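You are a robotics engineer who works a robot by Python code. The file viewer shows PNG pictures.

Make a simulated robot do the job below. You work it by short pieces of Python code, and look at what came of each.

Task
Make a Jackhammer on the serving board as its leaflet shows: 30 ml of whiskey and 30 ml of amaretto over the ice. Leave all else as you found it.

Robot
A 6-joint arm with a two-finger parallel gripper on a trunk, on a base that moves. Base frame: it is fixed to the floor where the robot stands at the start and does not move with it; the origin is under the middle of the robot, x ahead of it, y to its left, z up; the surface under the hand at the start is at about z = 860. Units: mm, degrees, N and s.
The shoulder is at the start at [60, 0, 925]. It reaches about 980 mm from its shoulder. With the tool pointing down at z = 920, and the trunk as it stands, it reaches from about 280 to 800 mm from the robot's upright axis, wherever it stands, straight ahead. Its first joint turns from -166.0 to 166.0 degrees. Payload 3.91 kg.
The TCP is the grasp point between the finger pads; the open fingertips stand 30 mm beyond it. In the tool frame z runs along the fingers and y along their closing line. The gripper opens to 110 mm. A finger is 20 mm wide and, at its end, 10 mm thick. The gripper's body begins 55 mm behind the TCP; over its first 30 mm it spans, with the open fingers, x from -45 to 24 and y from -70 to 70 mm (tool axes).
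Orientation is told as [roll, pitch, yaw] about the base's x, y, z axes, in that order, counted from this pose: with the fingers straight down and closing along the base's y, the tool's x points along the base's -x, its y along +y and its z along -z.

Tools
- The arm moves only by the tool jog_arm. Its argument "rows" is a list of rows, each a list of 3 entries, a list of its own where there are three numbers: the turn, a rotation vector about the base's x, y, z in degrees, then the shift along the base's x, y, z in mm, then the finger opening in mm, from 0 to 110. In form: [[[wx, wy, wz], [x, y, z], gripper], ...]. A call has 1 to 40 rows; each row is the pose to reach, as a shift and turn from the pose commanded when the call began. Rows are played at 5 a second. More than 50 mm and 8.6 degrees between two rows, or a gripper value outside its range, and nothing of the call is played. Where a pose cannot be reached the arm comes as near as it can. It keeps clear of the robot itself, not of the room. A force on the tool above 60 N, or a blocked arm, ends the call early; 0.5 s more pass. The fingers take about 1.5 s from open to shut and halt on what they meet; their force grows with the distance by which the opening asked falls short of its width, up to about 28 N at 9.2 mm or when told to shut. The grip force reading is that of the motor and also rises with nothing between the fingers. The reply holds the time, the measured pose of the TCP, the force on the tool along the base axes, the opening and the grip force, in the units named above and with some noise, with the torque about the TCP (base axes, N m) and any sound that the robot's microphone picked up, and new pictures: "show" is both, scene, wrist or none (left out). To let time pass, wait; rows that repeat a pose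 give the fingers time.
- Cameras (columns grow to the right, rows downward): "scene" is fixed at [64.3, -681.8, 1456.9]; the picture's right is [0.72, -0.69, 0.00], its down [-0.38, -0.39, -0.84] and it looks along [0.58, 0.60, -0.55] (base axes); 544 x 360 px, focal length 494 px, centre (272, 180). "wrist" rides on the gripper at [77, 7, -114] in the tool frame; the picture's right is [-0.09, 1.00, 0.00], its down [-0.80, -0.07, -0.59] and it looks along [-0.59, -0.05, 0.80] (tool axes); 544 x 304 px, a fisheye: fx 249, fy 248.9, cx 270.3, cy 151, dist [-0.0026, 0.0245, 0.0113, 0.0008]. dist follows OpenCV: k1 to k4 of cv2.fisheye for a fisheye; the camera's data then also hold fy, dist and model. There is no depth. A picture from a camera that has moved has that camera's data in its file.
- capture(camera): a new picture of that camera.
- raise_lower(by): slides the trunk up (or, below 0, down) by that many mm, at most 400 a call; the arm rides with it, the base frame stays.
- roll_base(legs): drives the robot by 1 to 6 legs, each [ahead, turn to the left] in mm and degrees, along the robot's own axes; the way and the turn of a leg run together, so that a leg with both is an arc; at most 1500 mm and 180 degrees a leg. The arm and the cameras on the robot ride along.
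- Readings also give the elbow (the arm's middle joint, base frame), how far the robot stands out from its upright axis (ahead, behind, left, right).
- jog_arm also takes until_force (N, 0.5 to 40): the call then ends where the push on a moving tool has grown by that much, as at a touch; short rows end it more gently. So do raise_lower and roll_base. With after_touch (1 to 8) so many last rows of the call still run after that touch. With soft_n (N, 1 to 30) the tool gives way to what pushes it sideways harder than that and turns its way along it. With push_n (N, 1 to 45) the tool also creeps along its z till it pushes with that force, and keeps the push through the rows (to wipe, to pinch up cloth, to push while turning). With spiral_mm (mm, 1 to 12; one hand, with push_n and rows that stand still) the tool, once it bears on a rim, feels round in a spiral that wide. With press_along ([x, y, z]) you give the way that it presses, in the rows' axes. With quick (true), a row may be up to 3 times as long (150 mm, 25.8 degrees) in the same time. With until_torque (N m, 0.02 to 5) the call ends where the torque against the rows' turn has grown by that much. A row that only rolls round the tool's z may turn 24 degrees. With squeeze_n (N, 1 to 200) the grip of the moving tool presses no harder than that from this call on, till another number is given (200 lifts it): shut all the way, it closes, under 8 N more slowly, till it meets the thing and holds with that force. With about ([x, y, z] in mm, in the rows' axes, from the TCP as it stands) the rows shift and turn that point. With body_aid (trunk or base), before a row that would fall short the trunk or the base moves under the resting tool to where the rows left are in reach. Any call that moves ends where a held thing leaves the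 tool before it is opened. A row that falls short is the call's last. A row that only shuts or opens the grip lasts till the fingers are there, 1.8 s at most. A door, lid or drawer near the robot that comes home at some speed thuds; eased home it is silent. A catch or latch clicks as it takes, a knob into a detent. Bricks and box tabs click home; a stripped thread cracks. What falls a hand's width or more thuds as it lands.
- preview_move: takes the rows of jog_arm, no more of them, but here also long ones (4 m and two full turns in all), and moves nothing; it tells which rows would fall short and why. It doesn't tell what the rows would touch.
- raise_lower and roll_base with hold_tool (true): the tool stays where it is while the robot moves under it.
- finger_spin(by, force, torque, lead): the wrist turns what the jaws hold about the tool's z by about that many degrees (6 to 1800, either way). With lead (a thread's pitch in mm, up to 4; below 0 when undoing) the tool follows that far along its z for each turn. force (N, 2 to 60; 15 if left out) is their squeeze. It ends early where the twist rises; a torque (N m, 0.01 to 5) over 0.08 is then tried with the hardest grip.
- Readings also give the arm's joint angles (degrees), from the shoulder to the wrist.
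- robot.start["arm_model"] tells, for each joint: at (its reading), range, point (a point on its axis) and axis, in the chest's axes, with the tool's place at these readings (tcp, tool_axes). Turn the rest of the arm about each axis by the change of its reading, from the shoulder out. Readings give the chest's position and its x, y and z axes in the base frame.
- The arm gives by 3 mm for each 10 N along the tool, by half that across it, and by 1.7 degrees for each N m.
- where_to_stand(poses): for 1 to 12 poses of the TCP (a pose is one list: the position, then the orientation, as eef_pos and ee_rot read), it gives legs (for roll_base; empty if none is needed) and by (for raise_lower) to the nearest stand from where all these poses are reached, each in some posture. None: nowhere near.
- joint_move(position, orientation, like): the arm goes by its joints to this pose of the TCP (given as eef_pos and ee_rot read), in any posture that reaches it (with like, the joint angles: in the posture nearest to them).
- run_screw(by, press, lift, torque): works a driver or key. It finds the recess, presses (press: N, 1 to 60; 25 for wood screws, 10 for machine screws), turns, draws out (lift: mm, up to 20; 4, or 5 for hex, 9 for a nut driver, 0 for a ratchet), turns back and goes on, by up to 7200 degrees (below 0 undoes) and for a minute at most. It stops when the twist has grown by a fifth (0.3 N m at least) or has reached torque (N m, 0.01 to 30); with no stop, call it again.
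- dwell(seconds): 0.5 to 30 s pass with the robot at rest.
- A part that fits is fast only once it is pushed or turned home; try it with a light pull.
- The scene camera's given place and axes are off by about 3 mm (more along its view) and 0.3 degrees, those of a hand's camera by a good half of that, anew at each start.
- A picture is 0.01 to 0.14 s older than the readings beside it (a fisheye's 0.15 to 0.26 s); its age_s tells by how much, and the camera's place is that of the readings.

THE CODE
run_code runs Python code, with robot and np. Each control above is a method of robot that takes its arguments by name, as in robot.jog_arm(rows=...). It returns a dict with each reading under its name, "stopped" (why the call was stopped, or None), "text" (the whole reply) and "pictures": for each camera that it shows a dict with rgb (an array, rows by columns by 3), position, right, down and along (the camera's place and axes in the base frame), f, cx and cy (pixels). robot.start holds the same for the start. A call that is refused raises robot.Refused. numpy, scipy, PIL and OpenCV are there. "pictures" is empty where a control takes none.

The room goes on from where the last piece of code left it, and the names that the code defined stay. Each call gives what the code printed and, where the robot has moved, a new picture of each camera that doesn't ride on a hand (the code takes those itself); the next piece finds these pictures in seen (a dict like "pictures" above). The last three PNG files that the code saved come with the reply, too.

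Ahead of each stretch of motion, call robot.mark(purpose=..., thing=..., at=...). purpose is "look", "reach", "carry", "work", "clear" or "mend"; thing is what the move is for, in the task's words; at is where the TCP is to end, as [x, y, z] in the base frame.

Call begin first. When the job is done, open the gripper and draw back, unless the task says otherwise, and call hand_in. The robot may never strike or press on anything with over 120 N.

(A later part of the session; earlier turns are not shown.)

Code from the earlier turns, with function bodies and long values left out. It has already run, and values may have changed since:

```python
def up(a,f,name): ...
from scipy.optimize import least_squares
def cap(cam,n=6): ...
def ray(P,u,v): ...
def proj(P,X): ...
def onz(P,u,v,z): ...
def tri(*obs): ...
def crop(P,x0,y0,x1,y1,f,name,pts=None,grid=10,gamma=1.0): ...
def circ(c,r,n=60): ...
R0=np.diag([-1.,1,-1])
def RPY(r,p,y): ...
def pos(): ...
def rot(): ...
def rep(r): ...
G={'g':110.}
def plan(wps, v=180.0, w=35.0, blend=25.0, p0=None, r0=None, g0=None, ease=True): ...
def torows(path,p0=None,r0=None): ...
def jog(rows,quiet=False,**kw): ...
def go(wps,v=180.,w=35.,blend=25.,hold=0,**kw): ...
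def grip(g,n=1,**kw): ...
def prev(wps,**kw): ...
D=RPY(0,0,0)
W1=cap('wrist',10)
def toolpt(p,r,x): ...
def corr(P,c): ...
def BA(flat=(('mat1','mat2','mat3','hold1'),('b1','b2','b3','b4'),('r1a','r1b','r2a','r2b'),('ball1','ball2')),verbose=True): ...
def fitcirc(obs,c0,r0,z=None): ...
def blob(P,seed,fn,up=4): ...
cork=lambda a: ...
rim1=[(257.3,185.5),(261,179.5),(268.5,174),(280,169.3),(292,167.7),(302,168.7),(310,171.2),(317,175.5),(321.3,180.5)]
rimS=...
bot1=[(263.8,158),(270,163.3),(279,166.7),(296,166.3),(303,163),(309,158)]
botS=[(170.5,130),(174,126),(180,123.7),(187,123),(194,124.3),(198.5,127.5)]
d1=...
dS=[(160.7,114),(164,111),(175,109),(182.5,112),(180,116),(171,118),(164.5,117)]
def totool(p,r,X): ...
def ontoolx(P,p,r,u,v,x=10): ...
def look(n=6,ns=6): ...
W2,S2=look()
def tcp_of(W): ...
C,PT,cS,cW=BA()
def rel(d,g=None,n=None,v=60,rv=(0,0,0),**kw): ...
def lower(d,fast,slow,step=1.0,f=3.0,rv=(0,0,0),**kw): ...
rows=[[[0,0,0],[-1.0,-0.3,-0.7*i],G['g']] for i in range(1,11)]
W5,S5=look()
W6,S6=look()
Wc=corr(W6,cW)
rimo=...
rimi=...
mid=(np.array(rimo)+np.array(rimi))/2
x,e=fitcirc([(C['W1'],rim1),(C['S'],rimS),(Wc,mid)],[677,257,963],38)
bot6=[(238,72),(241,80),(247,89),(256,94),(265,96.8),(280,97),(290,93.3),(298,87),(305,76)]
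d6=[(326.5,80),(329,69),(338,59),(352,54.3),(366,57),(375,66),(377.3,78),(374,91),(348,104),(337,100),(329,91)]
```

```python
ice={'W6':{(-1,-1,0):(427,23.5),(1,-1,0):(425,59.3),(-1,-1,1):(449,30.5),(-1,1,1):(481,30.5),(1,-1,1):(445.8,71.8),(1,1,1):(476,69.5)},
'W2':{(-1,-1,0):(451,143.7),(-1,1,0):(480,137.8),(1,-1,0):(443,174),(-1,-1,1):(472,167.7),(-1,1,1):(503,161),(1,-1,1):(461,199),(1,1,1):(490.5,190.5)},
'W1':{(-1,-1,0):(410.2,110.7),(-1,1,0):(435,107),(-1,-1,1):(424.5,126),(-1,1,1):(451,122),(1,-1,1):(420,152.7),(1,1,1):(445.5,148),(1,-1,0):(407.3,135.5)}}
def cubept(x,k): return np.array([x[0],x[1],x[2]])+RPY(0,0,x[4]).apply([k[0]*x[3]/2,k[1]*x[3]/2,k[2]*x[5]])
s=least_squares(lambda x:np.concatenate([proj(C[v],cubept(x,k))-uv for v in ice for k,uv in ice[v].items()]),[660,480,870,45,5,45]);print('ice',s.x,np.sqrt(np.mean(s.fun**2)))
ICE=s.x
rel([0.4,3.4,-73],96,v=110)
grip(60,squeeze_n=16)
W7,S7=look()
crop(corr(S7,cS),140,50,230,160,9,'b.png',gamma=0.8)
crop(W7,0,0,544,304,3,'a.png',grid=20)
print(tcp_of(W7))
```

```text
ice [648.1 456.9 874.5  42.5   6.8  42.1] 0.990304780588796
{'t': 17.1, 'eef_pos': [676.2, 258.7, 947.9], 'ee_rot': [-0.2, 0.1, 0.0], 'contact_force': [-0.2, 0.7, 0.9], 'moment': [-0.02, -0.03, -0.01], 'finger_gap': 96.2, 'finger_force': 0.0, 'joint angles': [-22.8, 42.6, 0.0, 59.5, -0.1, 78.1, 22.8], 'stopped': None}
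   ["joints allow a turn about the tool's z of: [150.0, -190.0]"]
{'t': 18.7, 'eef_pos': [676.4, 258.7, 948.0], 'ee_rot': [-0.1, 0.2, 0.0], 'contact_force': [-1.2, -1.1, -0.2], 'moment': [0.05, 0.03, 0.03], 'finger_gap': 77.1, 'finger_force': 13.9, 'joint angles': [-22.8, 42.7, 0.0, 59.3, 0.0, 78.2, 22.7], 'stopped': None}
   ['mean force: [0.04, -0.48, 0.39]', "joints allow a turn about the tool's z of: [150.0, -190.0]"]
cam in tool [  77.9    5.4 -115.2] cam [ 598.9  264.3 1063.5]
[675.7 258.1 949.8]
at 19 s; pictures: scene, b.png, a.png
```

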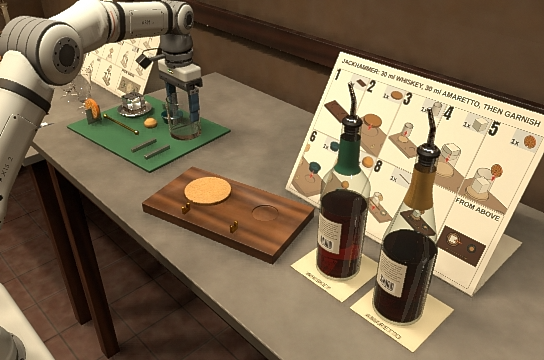

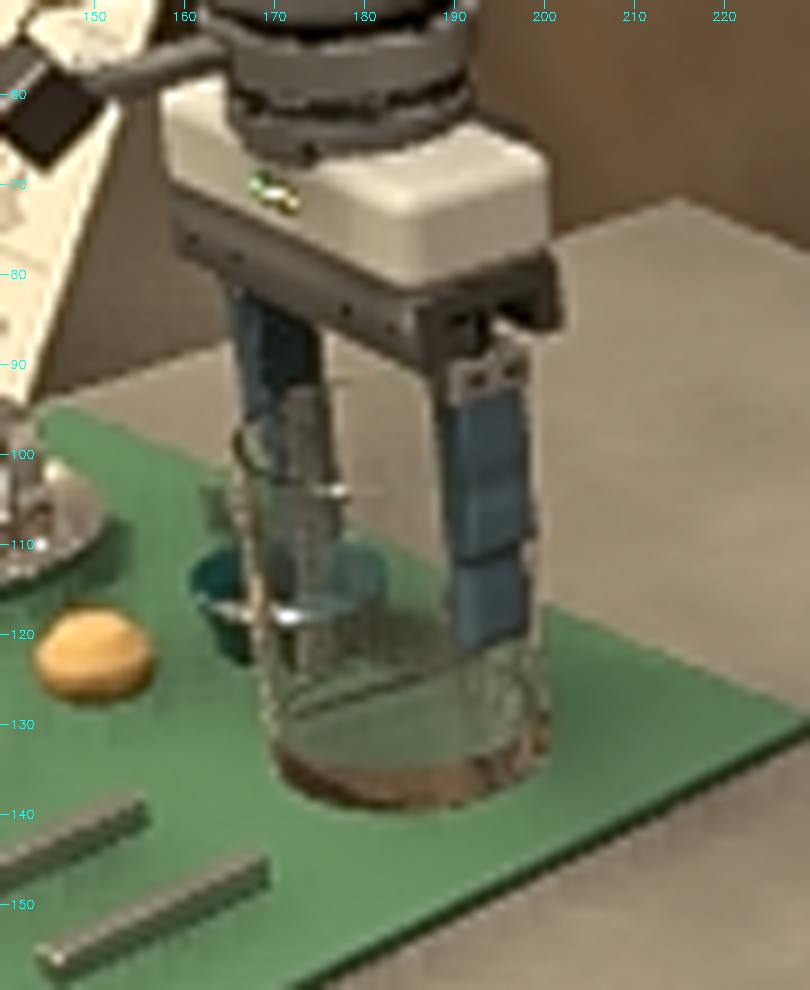

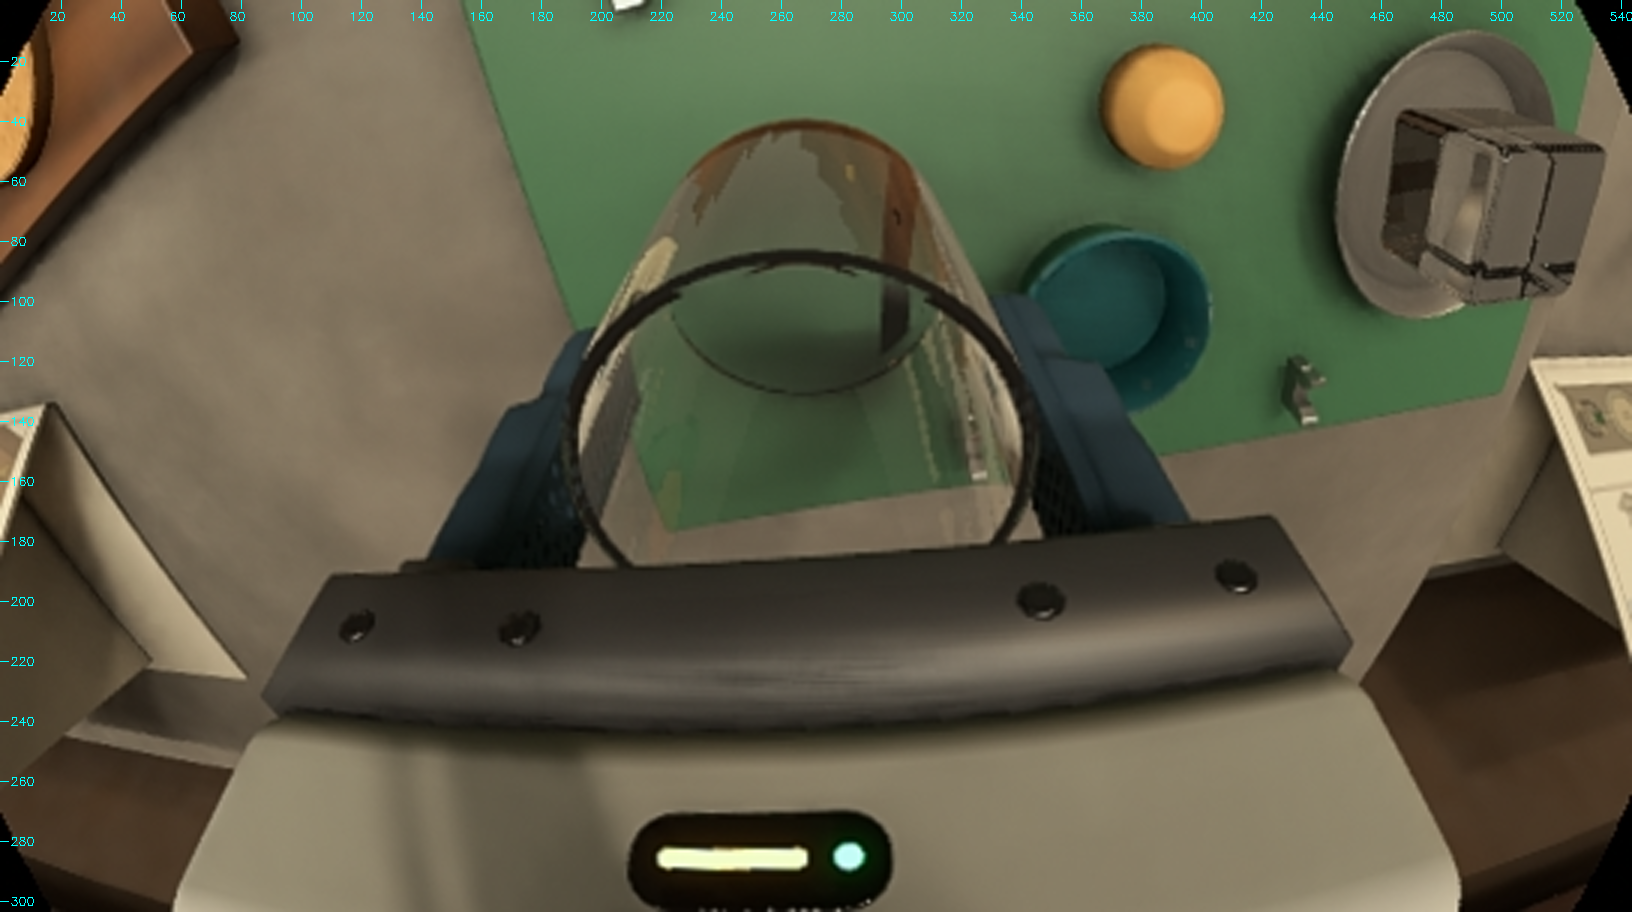

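```python
robot.mark(purpose='carry',thing='glass',at=[545,-2,970])
go([([676,258,1000],D),([556,20,1008],D),([545,-2.5,985],D)],v=170,blend=30,hold=1)
W8,S8=look()
Wc=corr(W8,cW)
crop(Wc,150,0,400,200,6,'c.png',grid=10,gamma=0.8,pts=[circ([545,-2,886],47.5,40)])
crop(corr(S8,cS),165,110,255,220,10,'b.png',gamma=0.8)
print(tcp_of(W8))
```

```text
{'t': 20.6, 'eef_pos': [626.4, 160.6, 1002.4], 'ee_rot': [0.2, -0.5, -0.3], 'contact_force': [0.7, -0.7, -0.4], 'moment': [0.04, -0.02, -0.03], 'finger_gap': 60.6, 'finger_force': 0.1, 'joint angles': [-16.0, 27.8, 0.0, 76.3, 0.0, 75.4, 16.4], 'stopped': 'stopped in row 8: the held thing left the tool; the commanded pose is now the measured one'}
   ["joints allow a turn about the tool's z of: [150.0, -180.0]", 'stopped in row 8: the held thing left the tool; the commanded pose is now the measured one']
cam in tool [  77.1    7.5 -114.1] cam [ 548.4  168.1 1115.9]
[ 626.5  162.1 1003.1]
at 21 s; pictures: scene, c.png, b.png
```

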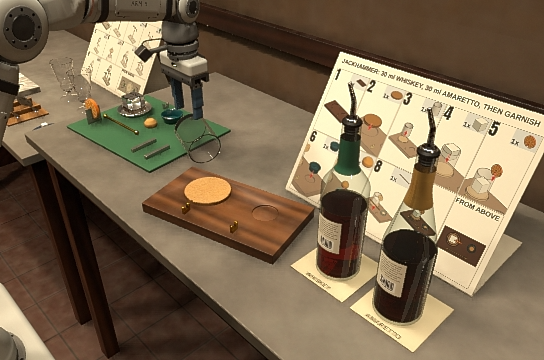

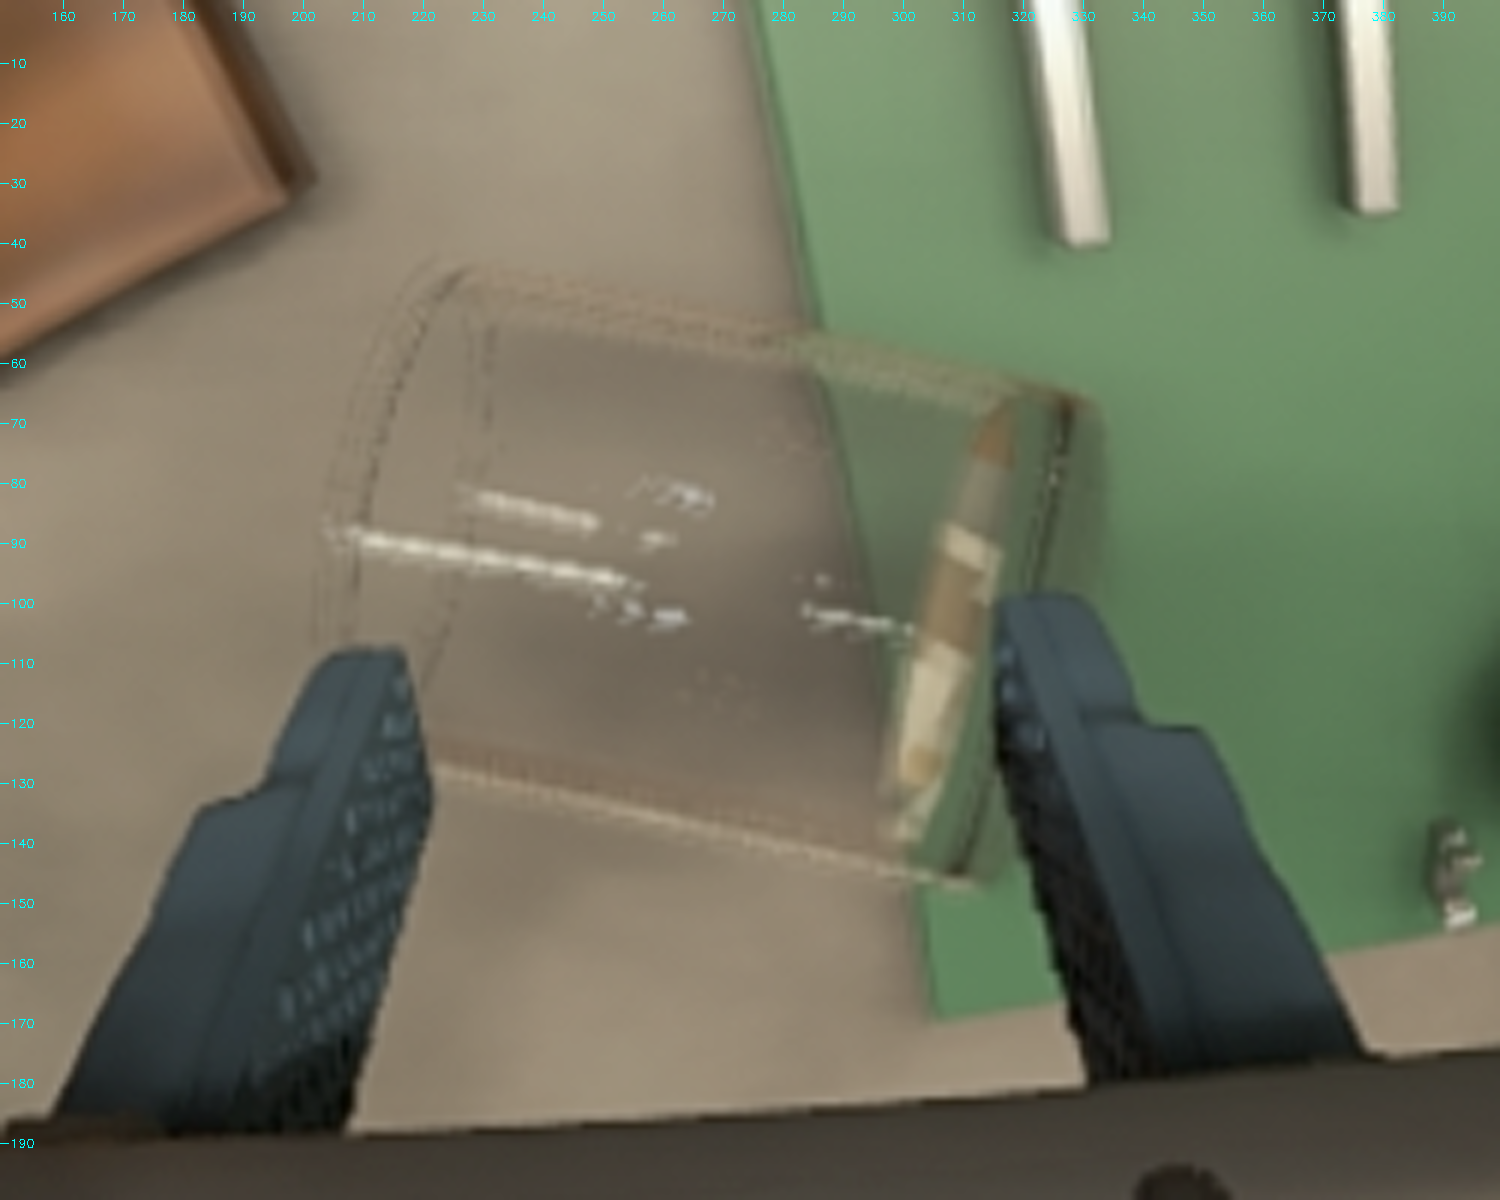

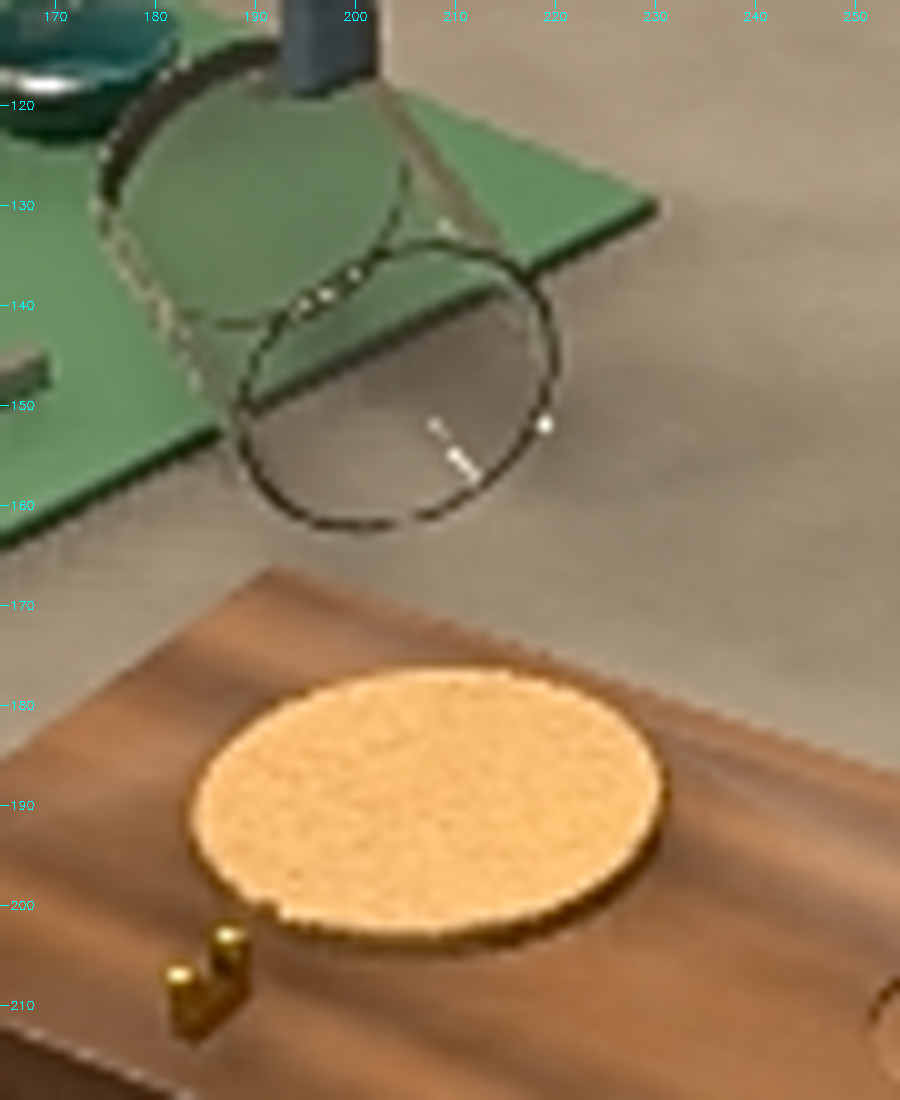

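```python
a=robot.capture(camera='wrist'); b=robot.capture(camera='wrist'); c=robot.capture(camera='scene')
A=a['pictures']['wrist'];B=b['pictures']['wrist']
print(np.abs(A['rgb'].astype(float)-B['rgb']).mean(),A['position'],B['position'])
crop(A,0,0,544,304,3,'a.png',grid=20,gamma=0.8)
crop(B,150,0,400,200,6,'b.png',gamma=0.8)
crop(c['pictures']['scene'],150,90,260,200,10,'c.png',gamma=0.8)
```

```text
3.3027122033023737 [ 548.3  168.  1115.5] [ 548.3  168.  1115.5]
at 21 s; pictures: a.png, b.png, c.png
```

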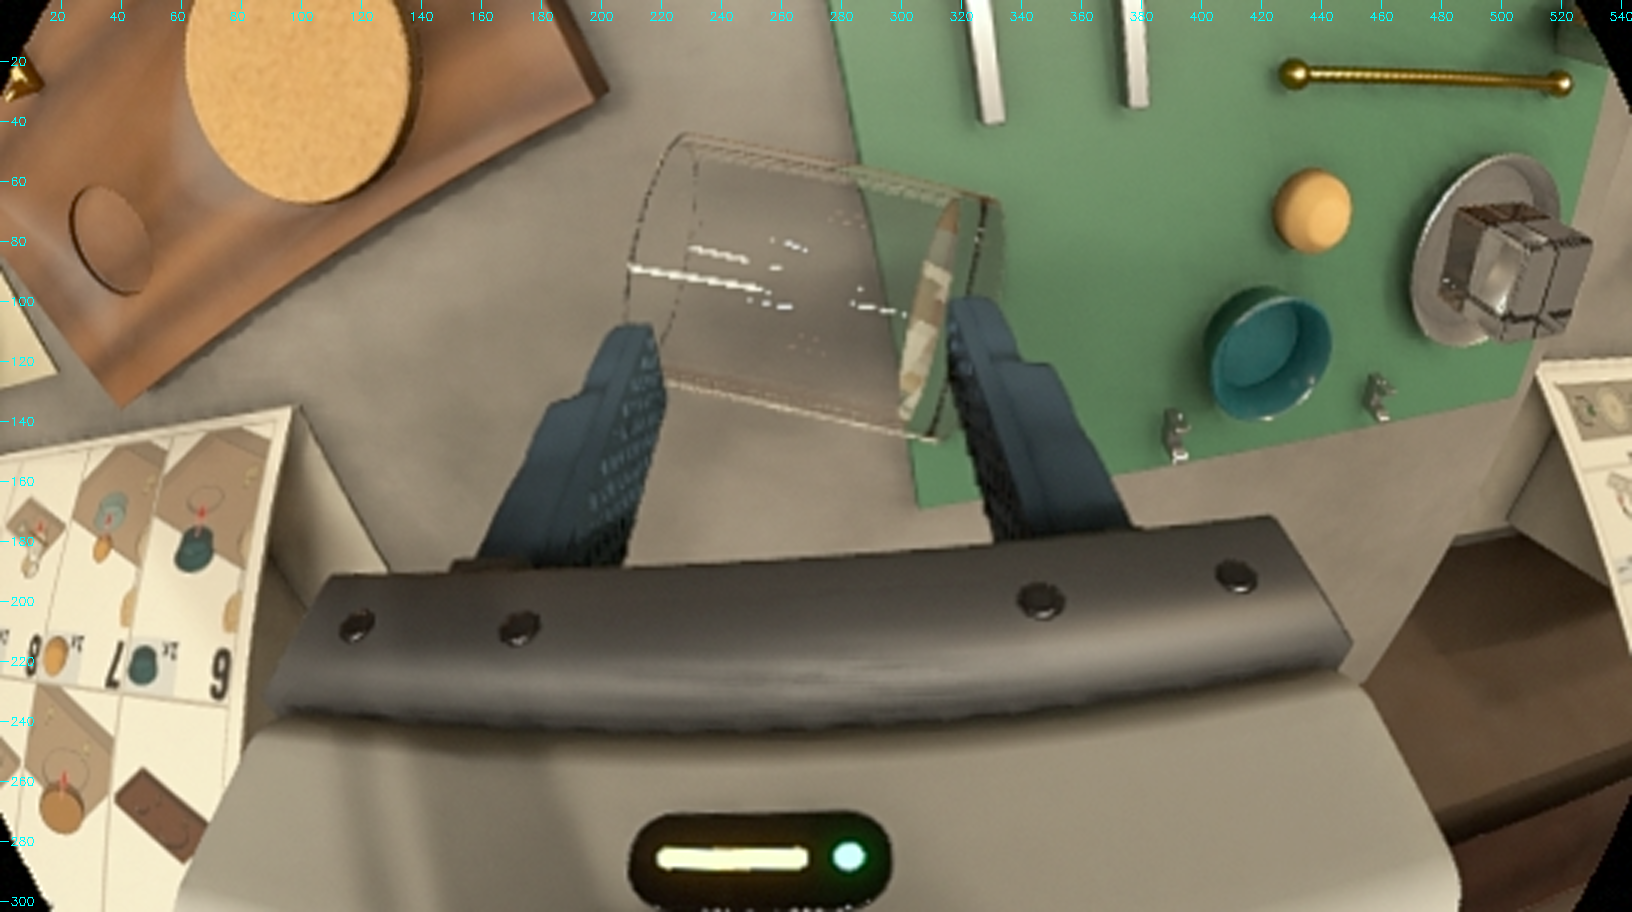

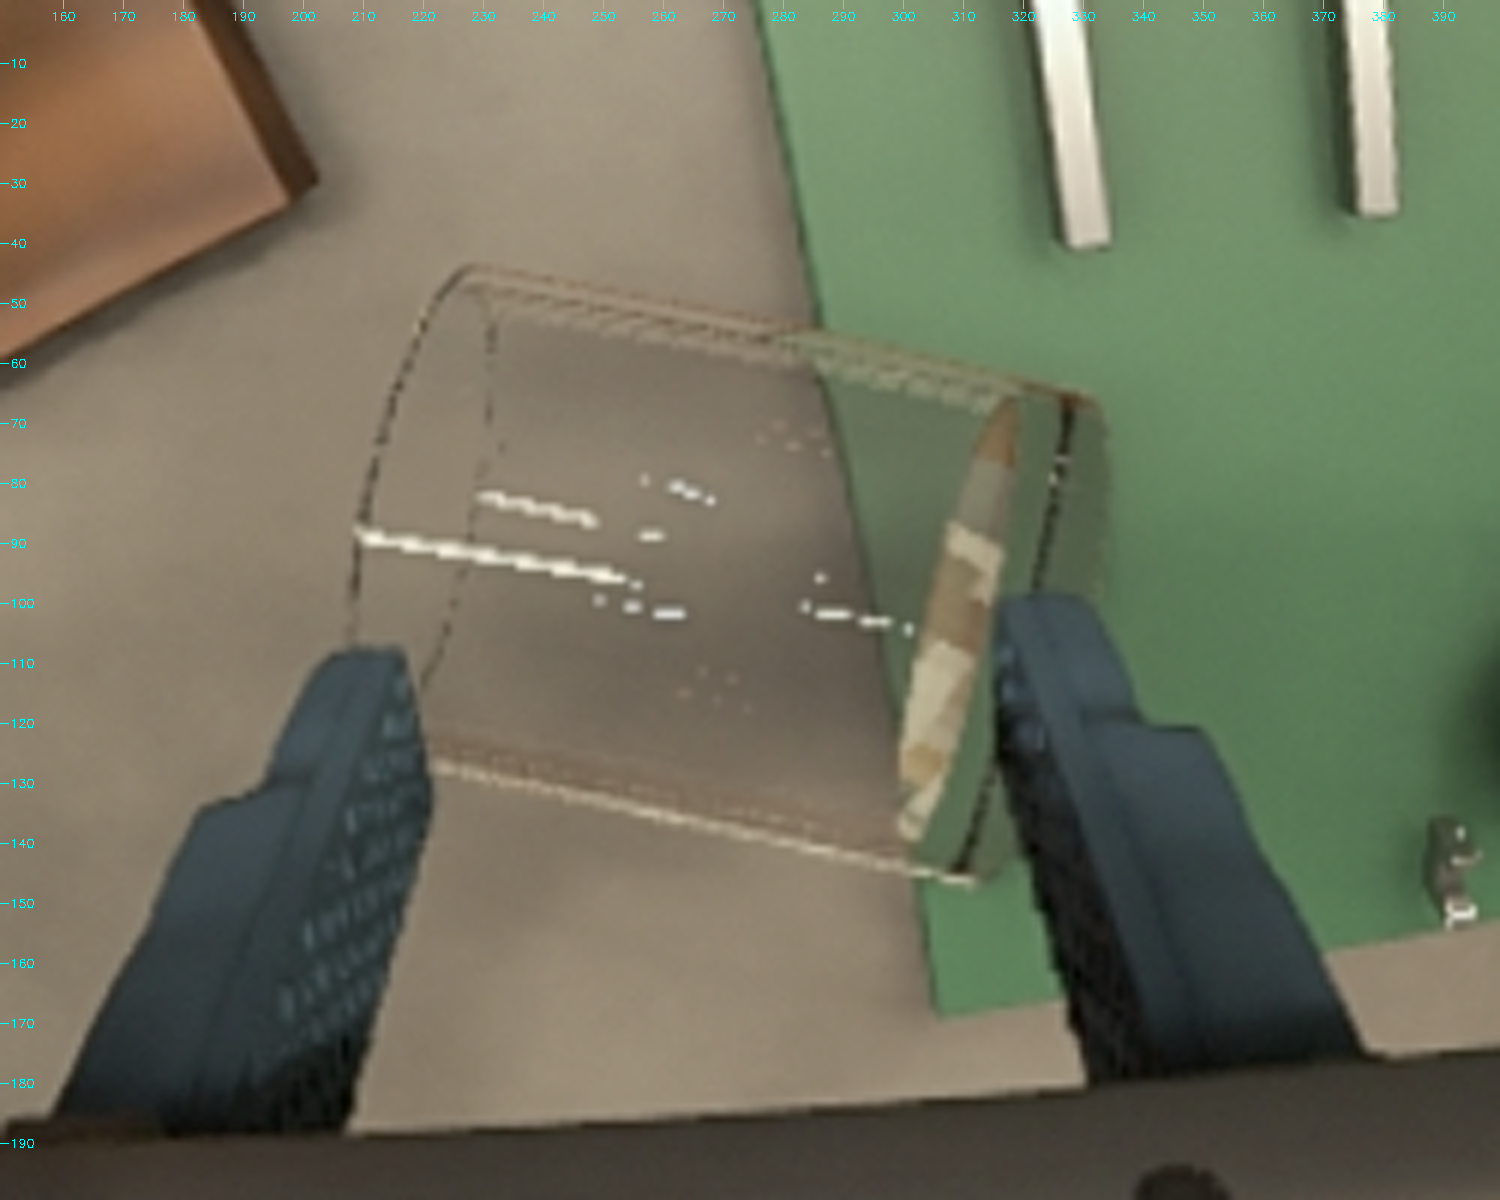

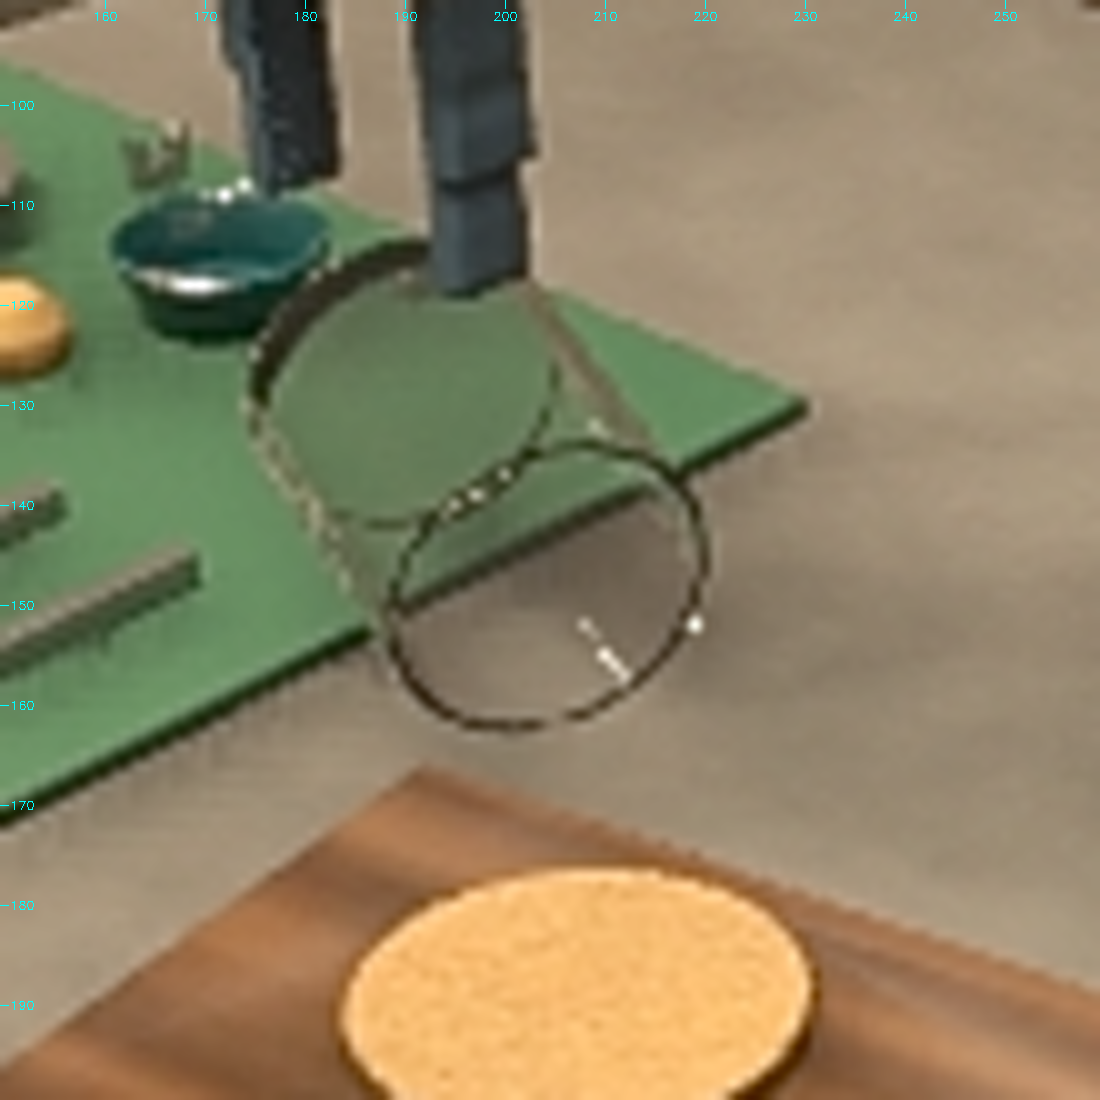

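```python
W9,S9=look(8,8); Wc=corr(W9,cW); Sc=corr(S9,cS)
def axis(az,el): az,el=np.radians([az,el]); return np.array([np.cos(az)*np.cos(el),np.sin(az)*np.cos(el),np.sin(el)])
def circ3(c,a,r,n=360):
    u=np.cross(a,[0.01,0,1.]);u/=np.linalg.norm(u);v=np.cross(a,u);t=np.linspace(0,2*np.pi,n,endpoint=False)
    return c+r*(np.outer(np.cos(t),u)+np.outer(np.sin(t),v))
def cdist(cu,p,closed=True):
    n=len(cu); d=np.linalg.norm(cu-p,axis=1); i=d.argmin(); t=cu[(i+1)%n]-cu[i-1]; t/=np.linalg.norm(t); e=np.array(p)-cu[i]; return t[0]*e[1]-t[1]*e[0]
def sil(P,c,a,r,uv):
    d=ray(P,*uv); n=np.cross(d,a); n/=np.linalg.norm(n); return (abs((P['position']-c)@n)-r)*P['f']/np.linalg.norm(P['position']-c)
rS=[(188.3,151),(190,144.5),(195,139),(200,136),(207,133.8),(214,135),(218.7,139.5),(220.2,145),(219,152),(212.5,158.3),(201,162.2),(194,160.7),(190,157)]
rW=[(226.5,44.5),(220,52.5),(214.5,67),(211,80),(208.7,96),(231.5,55),(231.3,67),(229,86),(225,101),(221,112)]
bS=[(205.3,127),(203,133.5),(193,141),(187,142),(183,140.8)]
silW=[(232,44),(260,49.5),(290,56),(320,63.5),(225,128.3),(250,134),(280,140.5),(305,146)]
def f(x):
    a=axis(x[3],x[4]); m=x[:3]; res=[]
    cu=circ3(m,a,38.6); res+=[cdist(proj(Sc,cu),p) for p in rS]; res+=[cdist(proj(Wc,cu),p) for p in rW]
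    cu=circ3(m-a*x[5],a,37.5); res+=[cdist(proj(Sc,cu),p) for p in bS]
    res+=[sil(Wc,m,a,x[6],p) for p in silW]
    return np.array(res)
s=least_squares(f,[630,115,900,-105,-3,90,40],diff_step=1e-4); print(s.x,np.sqrt(np.mean(s.fun**2)))
GL=s.x; a=axis(GL[3],GL[4]); print('mid',GL[:3]-a*49.5,'base',GL[:3]-a*99)
crop(Wc,180,20,360,170,7,'a.png',gamma=0.8,pts=[circ3(GL[:3],a,38.6,40),circ3(GL[:3]-a*99,a,40,40),circ3(GL[:3]-a*GL[5],a,37.5,40)])
crop(Sc,160,100,240,175,12,'b.png',gamma=0.8,pts=[circ3(GL[:3],a,38.6,40),circ3(GL[:3]-a*99,a,40,40)])
```

```text
cam in tool [  77.1    7.4 -113.8] cam [ 548.3  168.  1115.5]
[ 630.2  117.7  896.2 -106.2   -6.4   89.2   39.4] 0.5367351356311925
mid [643.9 165.  901.7] base [657.6 212.2 907.2]
at 21 s; pictures: a.png, b.png
```

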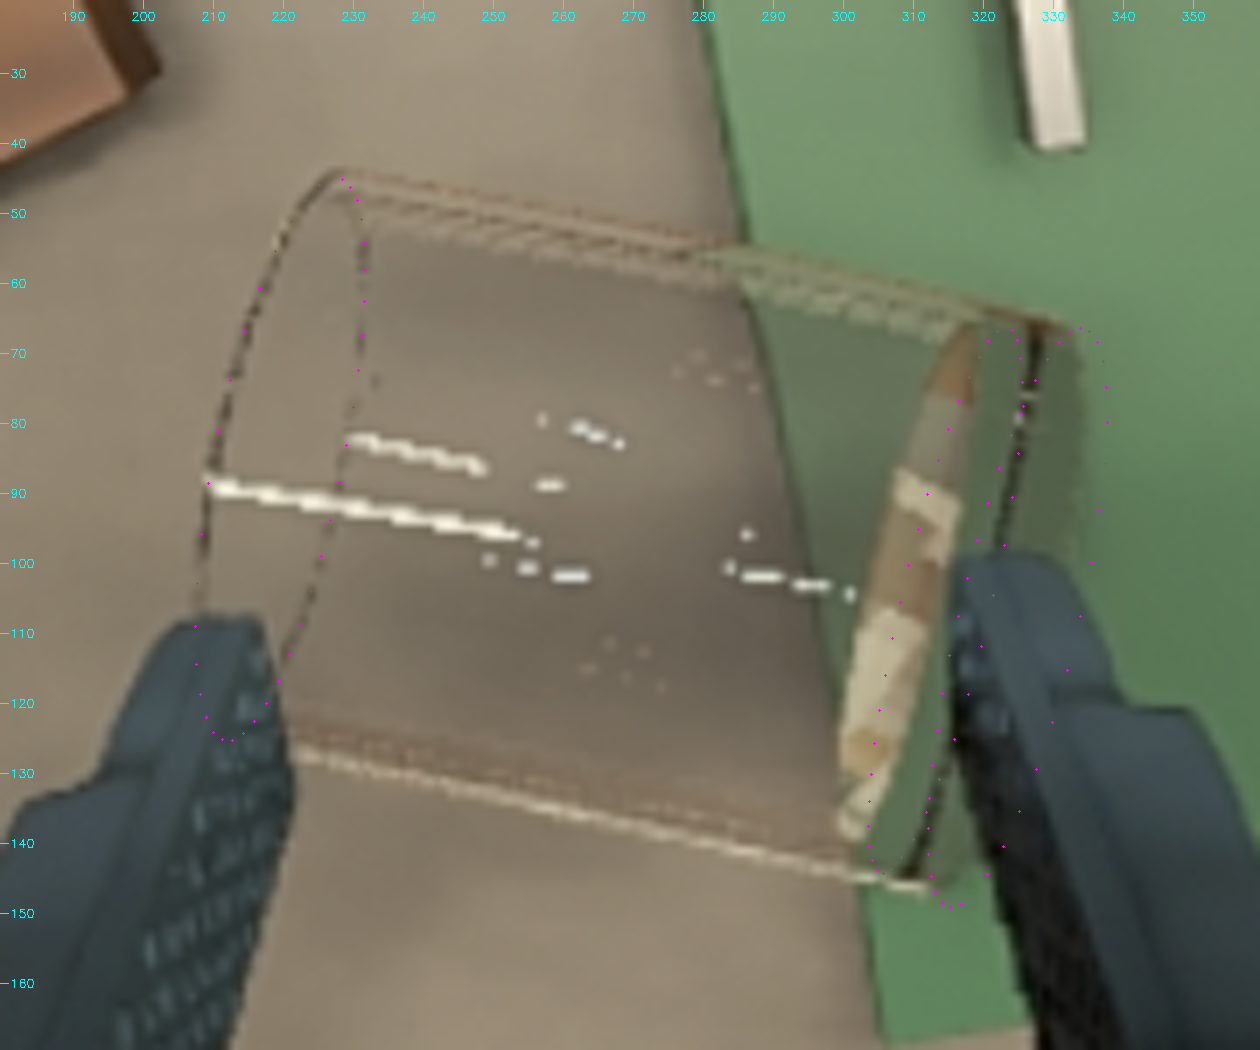

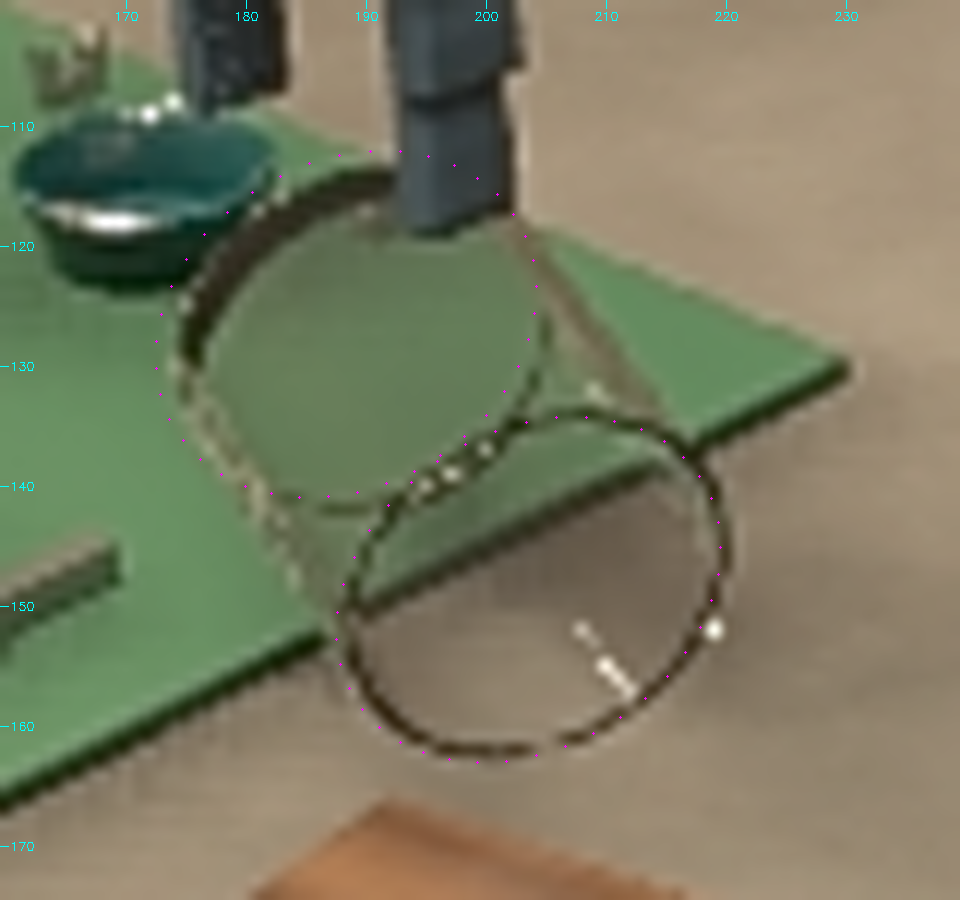

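```python
def tz(r): return r.as_matrix()@R0@np.array([0,0,1.])
Rg=RPY(0,-47,73.8); t=tz(Rg); mid=np.array([643.5,164.5,902.5]); Pg=mid-15*t; Pp=Pg-80*t
Rf=RPY(0,47.5,73.8); Pf=np.array([545,-2,886+49.5])-15*tz(Rf)
print(Pg,Pp,Pf)
def prevabs(poses):
    r=robot.preview_move(rows=torows([(np.array(p,float),q,G['g']) for p,q in poses])); print(r['text'])
prevabs([(Pp,Rg),(Pg,Rg),(Pg+[0,0,50],Rg),([600,90,1010],RPY(0,0,73.8)),(Pf+[0,0,40],Rf),(Pf,Rf),(Pf-100*tz(Rf),Rf)])
```

```text
[640.4 154.  912.7] [624.1  97.8 967.3] [548.1   8.6 945.6]
every row is in reach
at 21 s; pictures: scene
```

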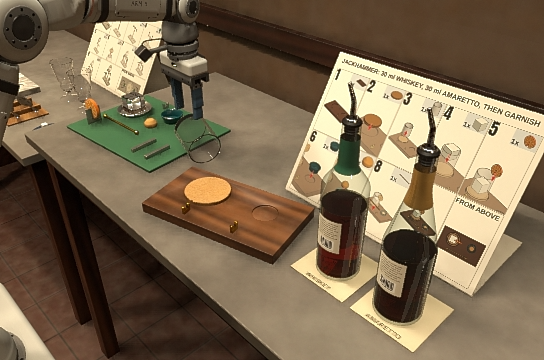

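```python
robot.mark(purpose='mend',thing='glass',at=Pg.round().tolist())
go([([622,105,990],RPY(0,-35,58),110),(Pp,Rg,110)],v=120,w=36,blend=25,hold=1,squeeze_n=200)
W10,S10=look(); Wc=corr(W10,cW); Sc=corr(S10,cS)
crop(Wc,0,0,544,304,3,'a.png',grid=20,gamma=0.8,pts=[circ3(GL[:3],a,38.6,40),circ3(GL[:3]-a*97,a,39.5,40)])
crop(Sc,140,60,300,230,7,'b.png',gamma=0.8)
print(tcp_of(W10))
```

```text
{'t': 24.3, 'eef_pos': [625.0, 99.6, 966.1], 'ee_rot': [0.0, -47.2, 73.7], 'contact_force': [-0.1, 0.5, -0.8], 'moment': [0.0, 0.0, -0.01], 'finger_gap': 109.9, 'finger_force': 0.1, 'joint angles': [4.8, 23.5, 0.0, 99.5, 55.6, 60.6, -109.2], 'stopped': None}
   ["joints allow a turn about the tool's z of: [280.0, -60.0]"]
cam in tool [  76.1    7.5 -115.3] cam [579.6 -29.1 988.6]
[623.4  99.4 968.2]
at 24 s; pictures: scene, a.png, b.png
```

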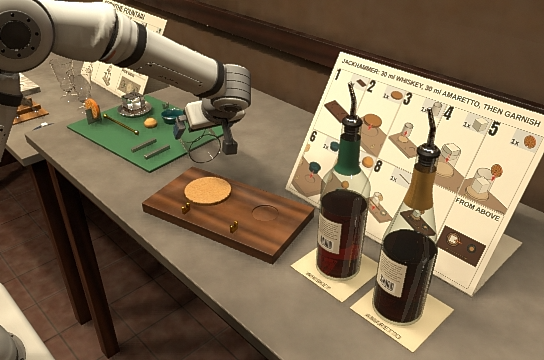

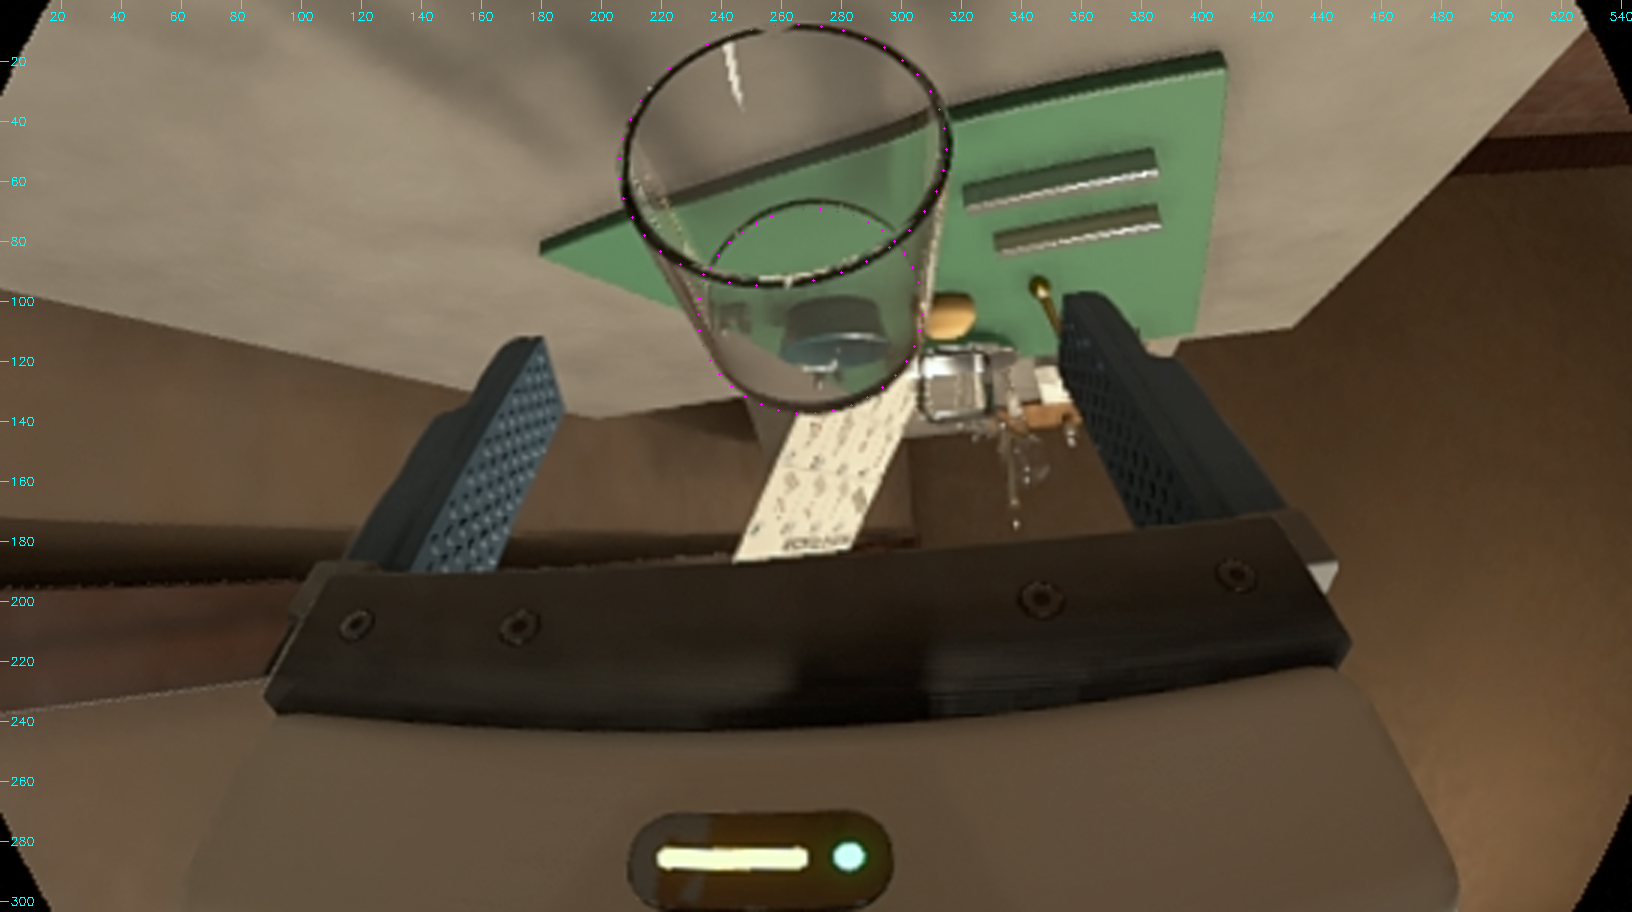

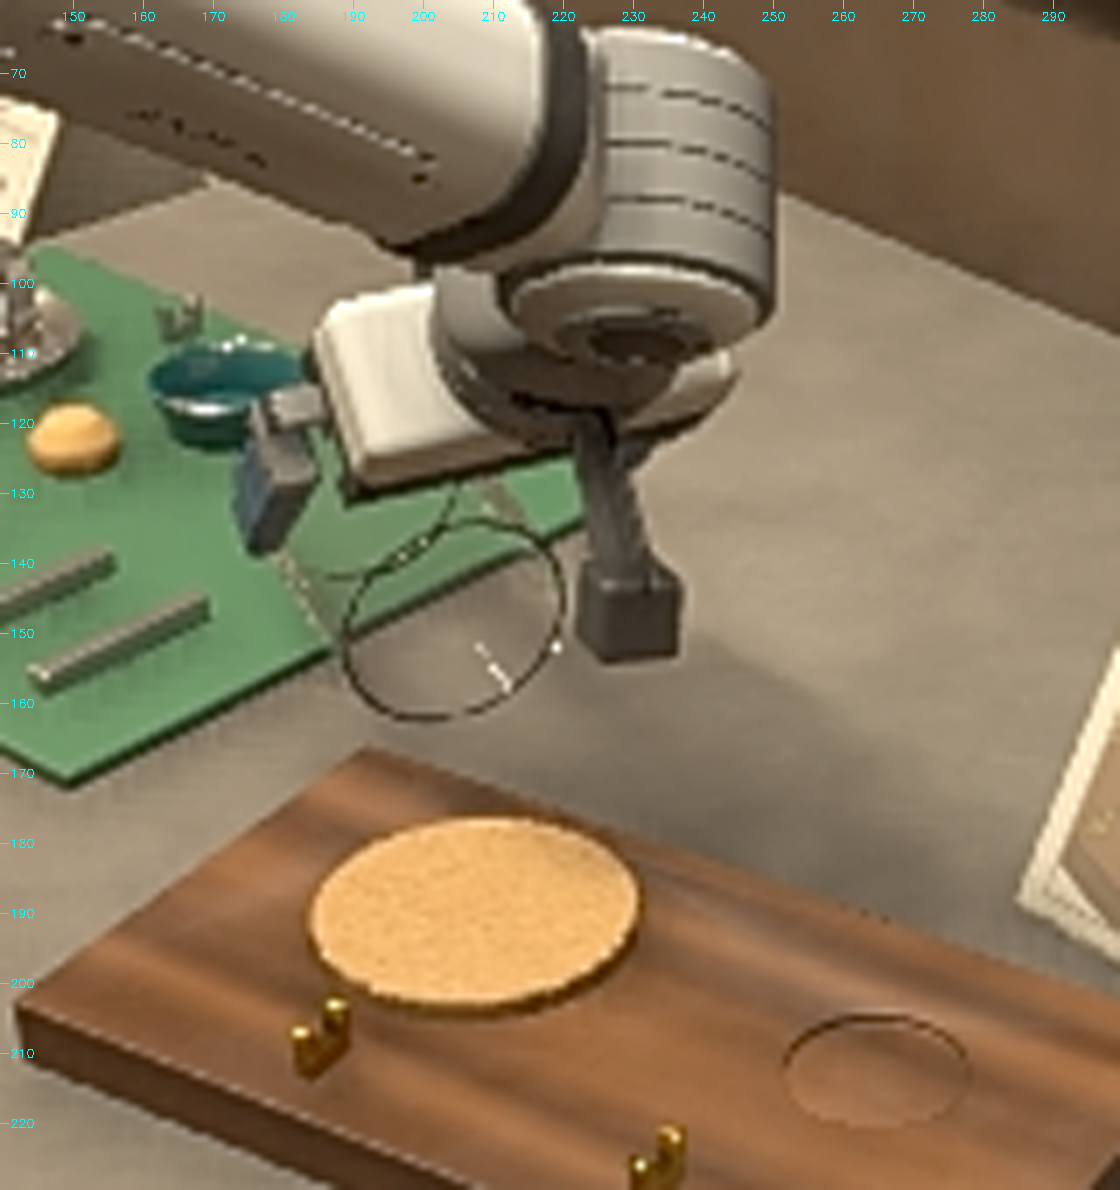

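```python
go([(Pg+[-0.5,0.2,0],Rg,98)],v=90)
grip(0)
robot.mark(purpose='mend',thing='glass',at=Pf.round().tolist())
rel([0,0,22],v=45,hold=4)
W11,S11=look(); Wc=corr(W11,cW); Sc=corr(S11,cS)
crop(Wc,0,0,544,304,3,'a.png',grid=20,gamma=0.8)
crop(Sc,140,60,300,230,7,'b.png',gamma=0.8)
print(tcp_of(W11))
```

```text
{'t': 26.3, 'eef_pos': [639.0, 156.3, 914.2], 'ee_rot': [0.2, -47.1, 73.7], 'contact_force': [-0.4, -0.2, -0.1], 'moment': [-0.01, 0.02, -0.01], 'finger_gap': 98.0, 'finger_force': 0.1, 'joint angles': [-1.1, 28.9, 0.0, 100.1, 60.7, 53.4, -112.1], 'stopped': None}
   ["joints allow a turn about the tool's z of: [280.0, -60.0]"]
{'t': 27.4, 'eef_pos': [640.3, 154.6, 913.3], 'ee_rot': [-0.2, -47.0, 73.8], 'contact_force': [2.0, -1.7, 2.2], 'moment': [0.0, -0.1, -0.07], 'finger_gap': 76.3, 'finger_force': 28.1, 'joint angles': [-1.1, 28.8, 0.0, 100.2, 60.9, 53.1, -112.3], 'stopped': None}
   ['mean force: [1.35, -0.94, 0.76]', "joints allow a turn about the tool's z of: [280.0, -60.0]"]
{'t': 29.3, 'eef_pos': [638.3, 154.3, 935.1], 'ee_rot': [0.1, -47.1, 73.7], 'contact_force': [-0.5, -0.3, -3.1], 'moment': [-0.08, 0.0, 0.01], 'finger_gap': 76.3, 'finger_force': 27.5, 'joint angles': [-1.2, 27.1, 0.0, 99.0, 58.9, 54.6, -109.0], 'stopped': None}
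   ['mean force: [0.1, 0.25, -2.86]', "joints allow a turn about the tool's z of: [280.0, -60.0]"]
cam in tool [  76.1    6.2 -114.9] cam [594.4  25.5 957.6]
[638. 154. 937.]
at 29 s; pictures: scene, a.png, b.png
```

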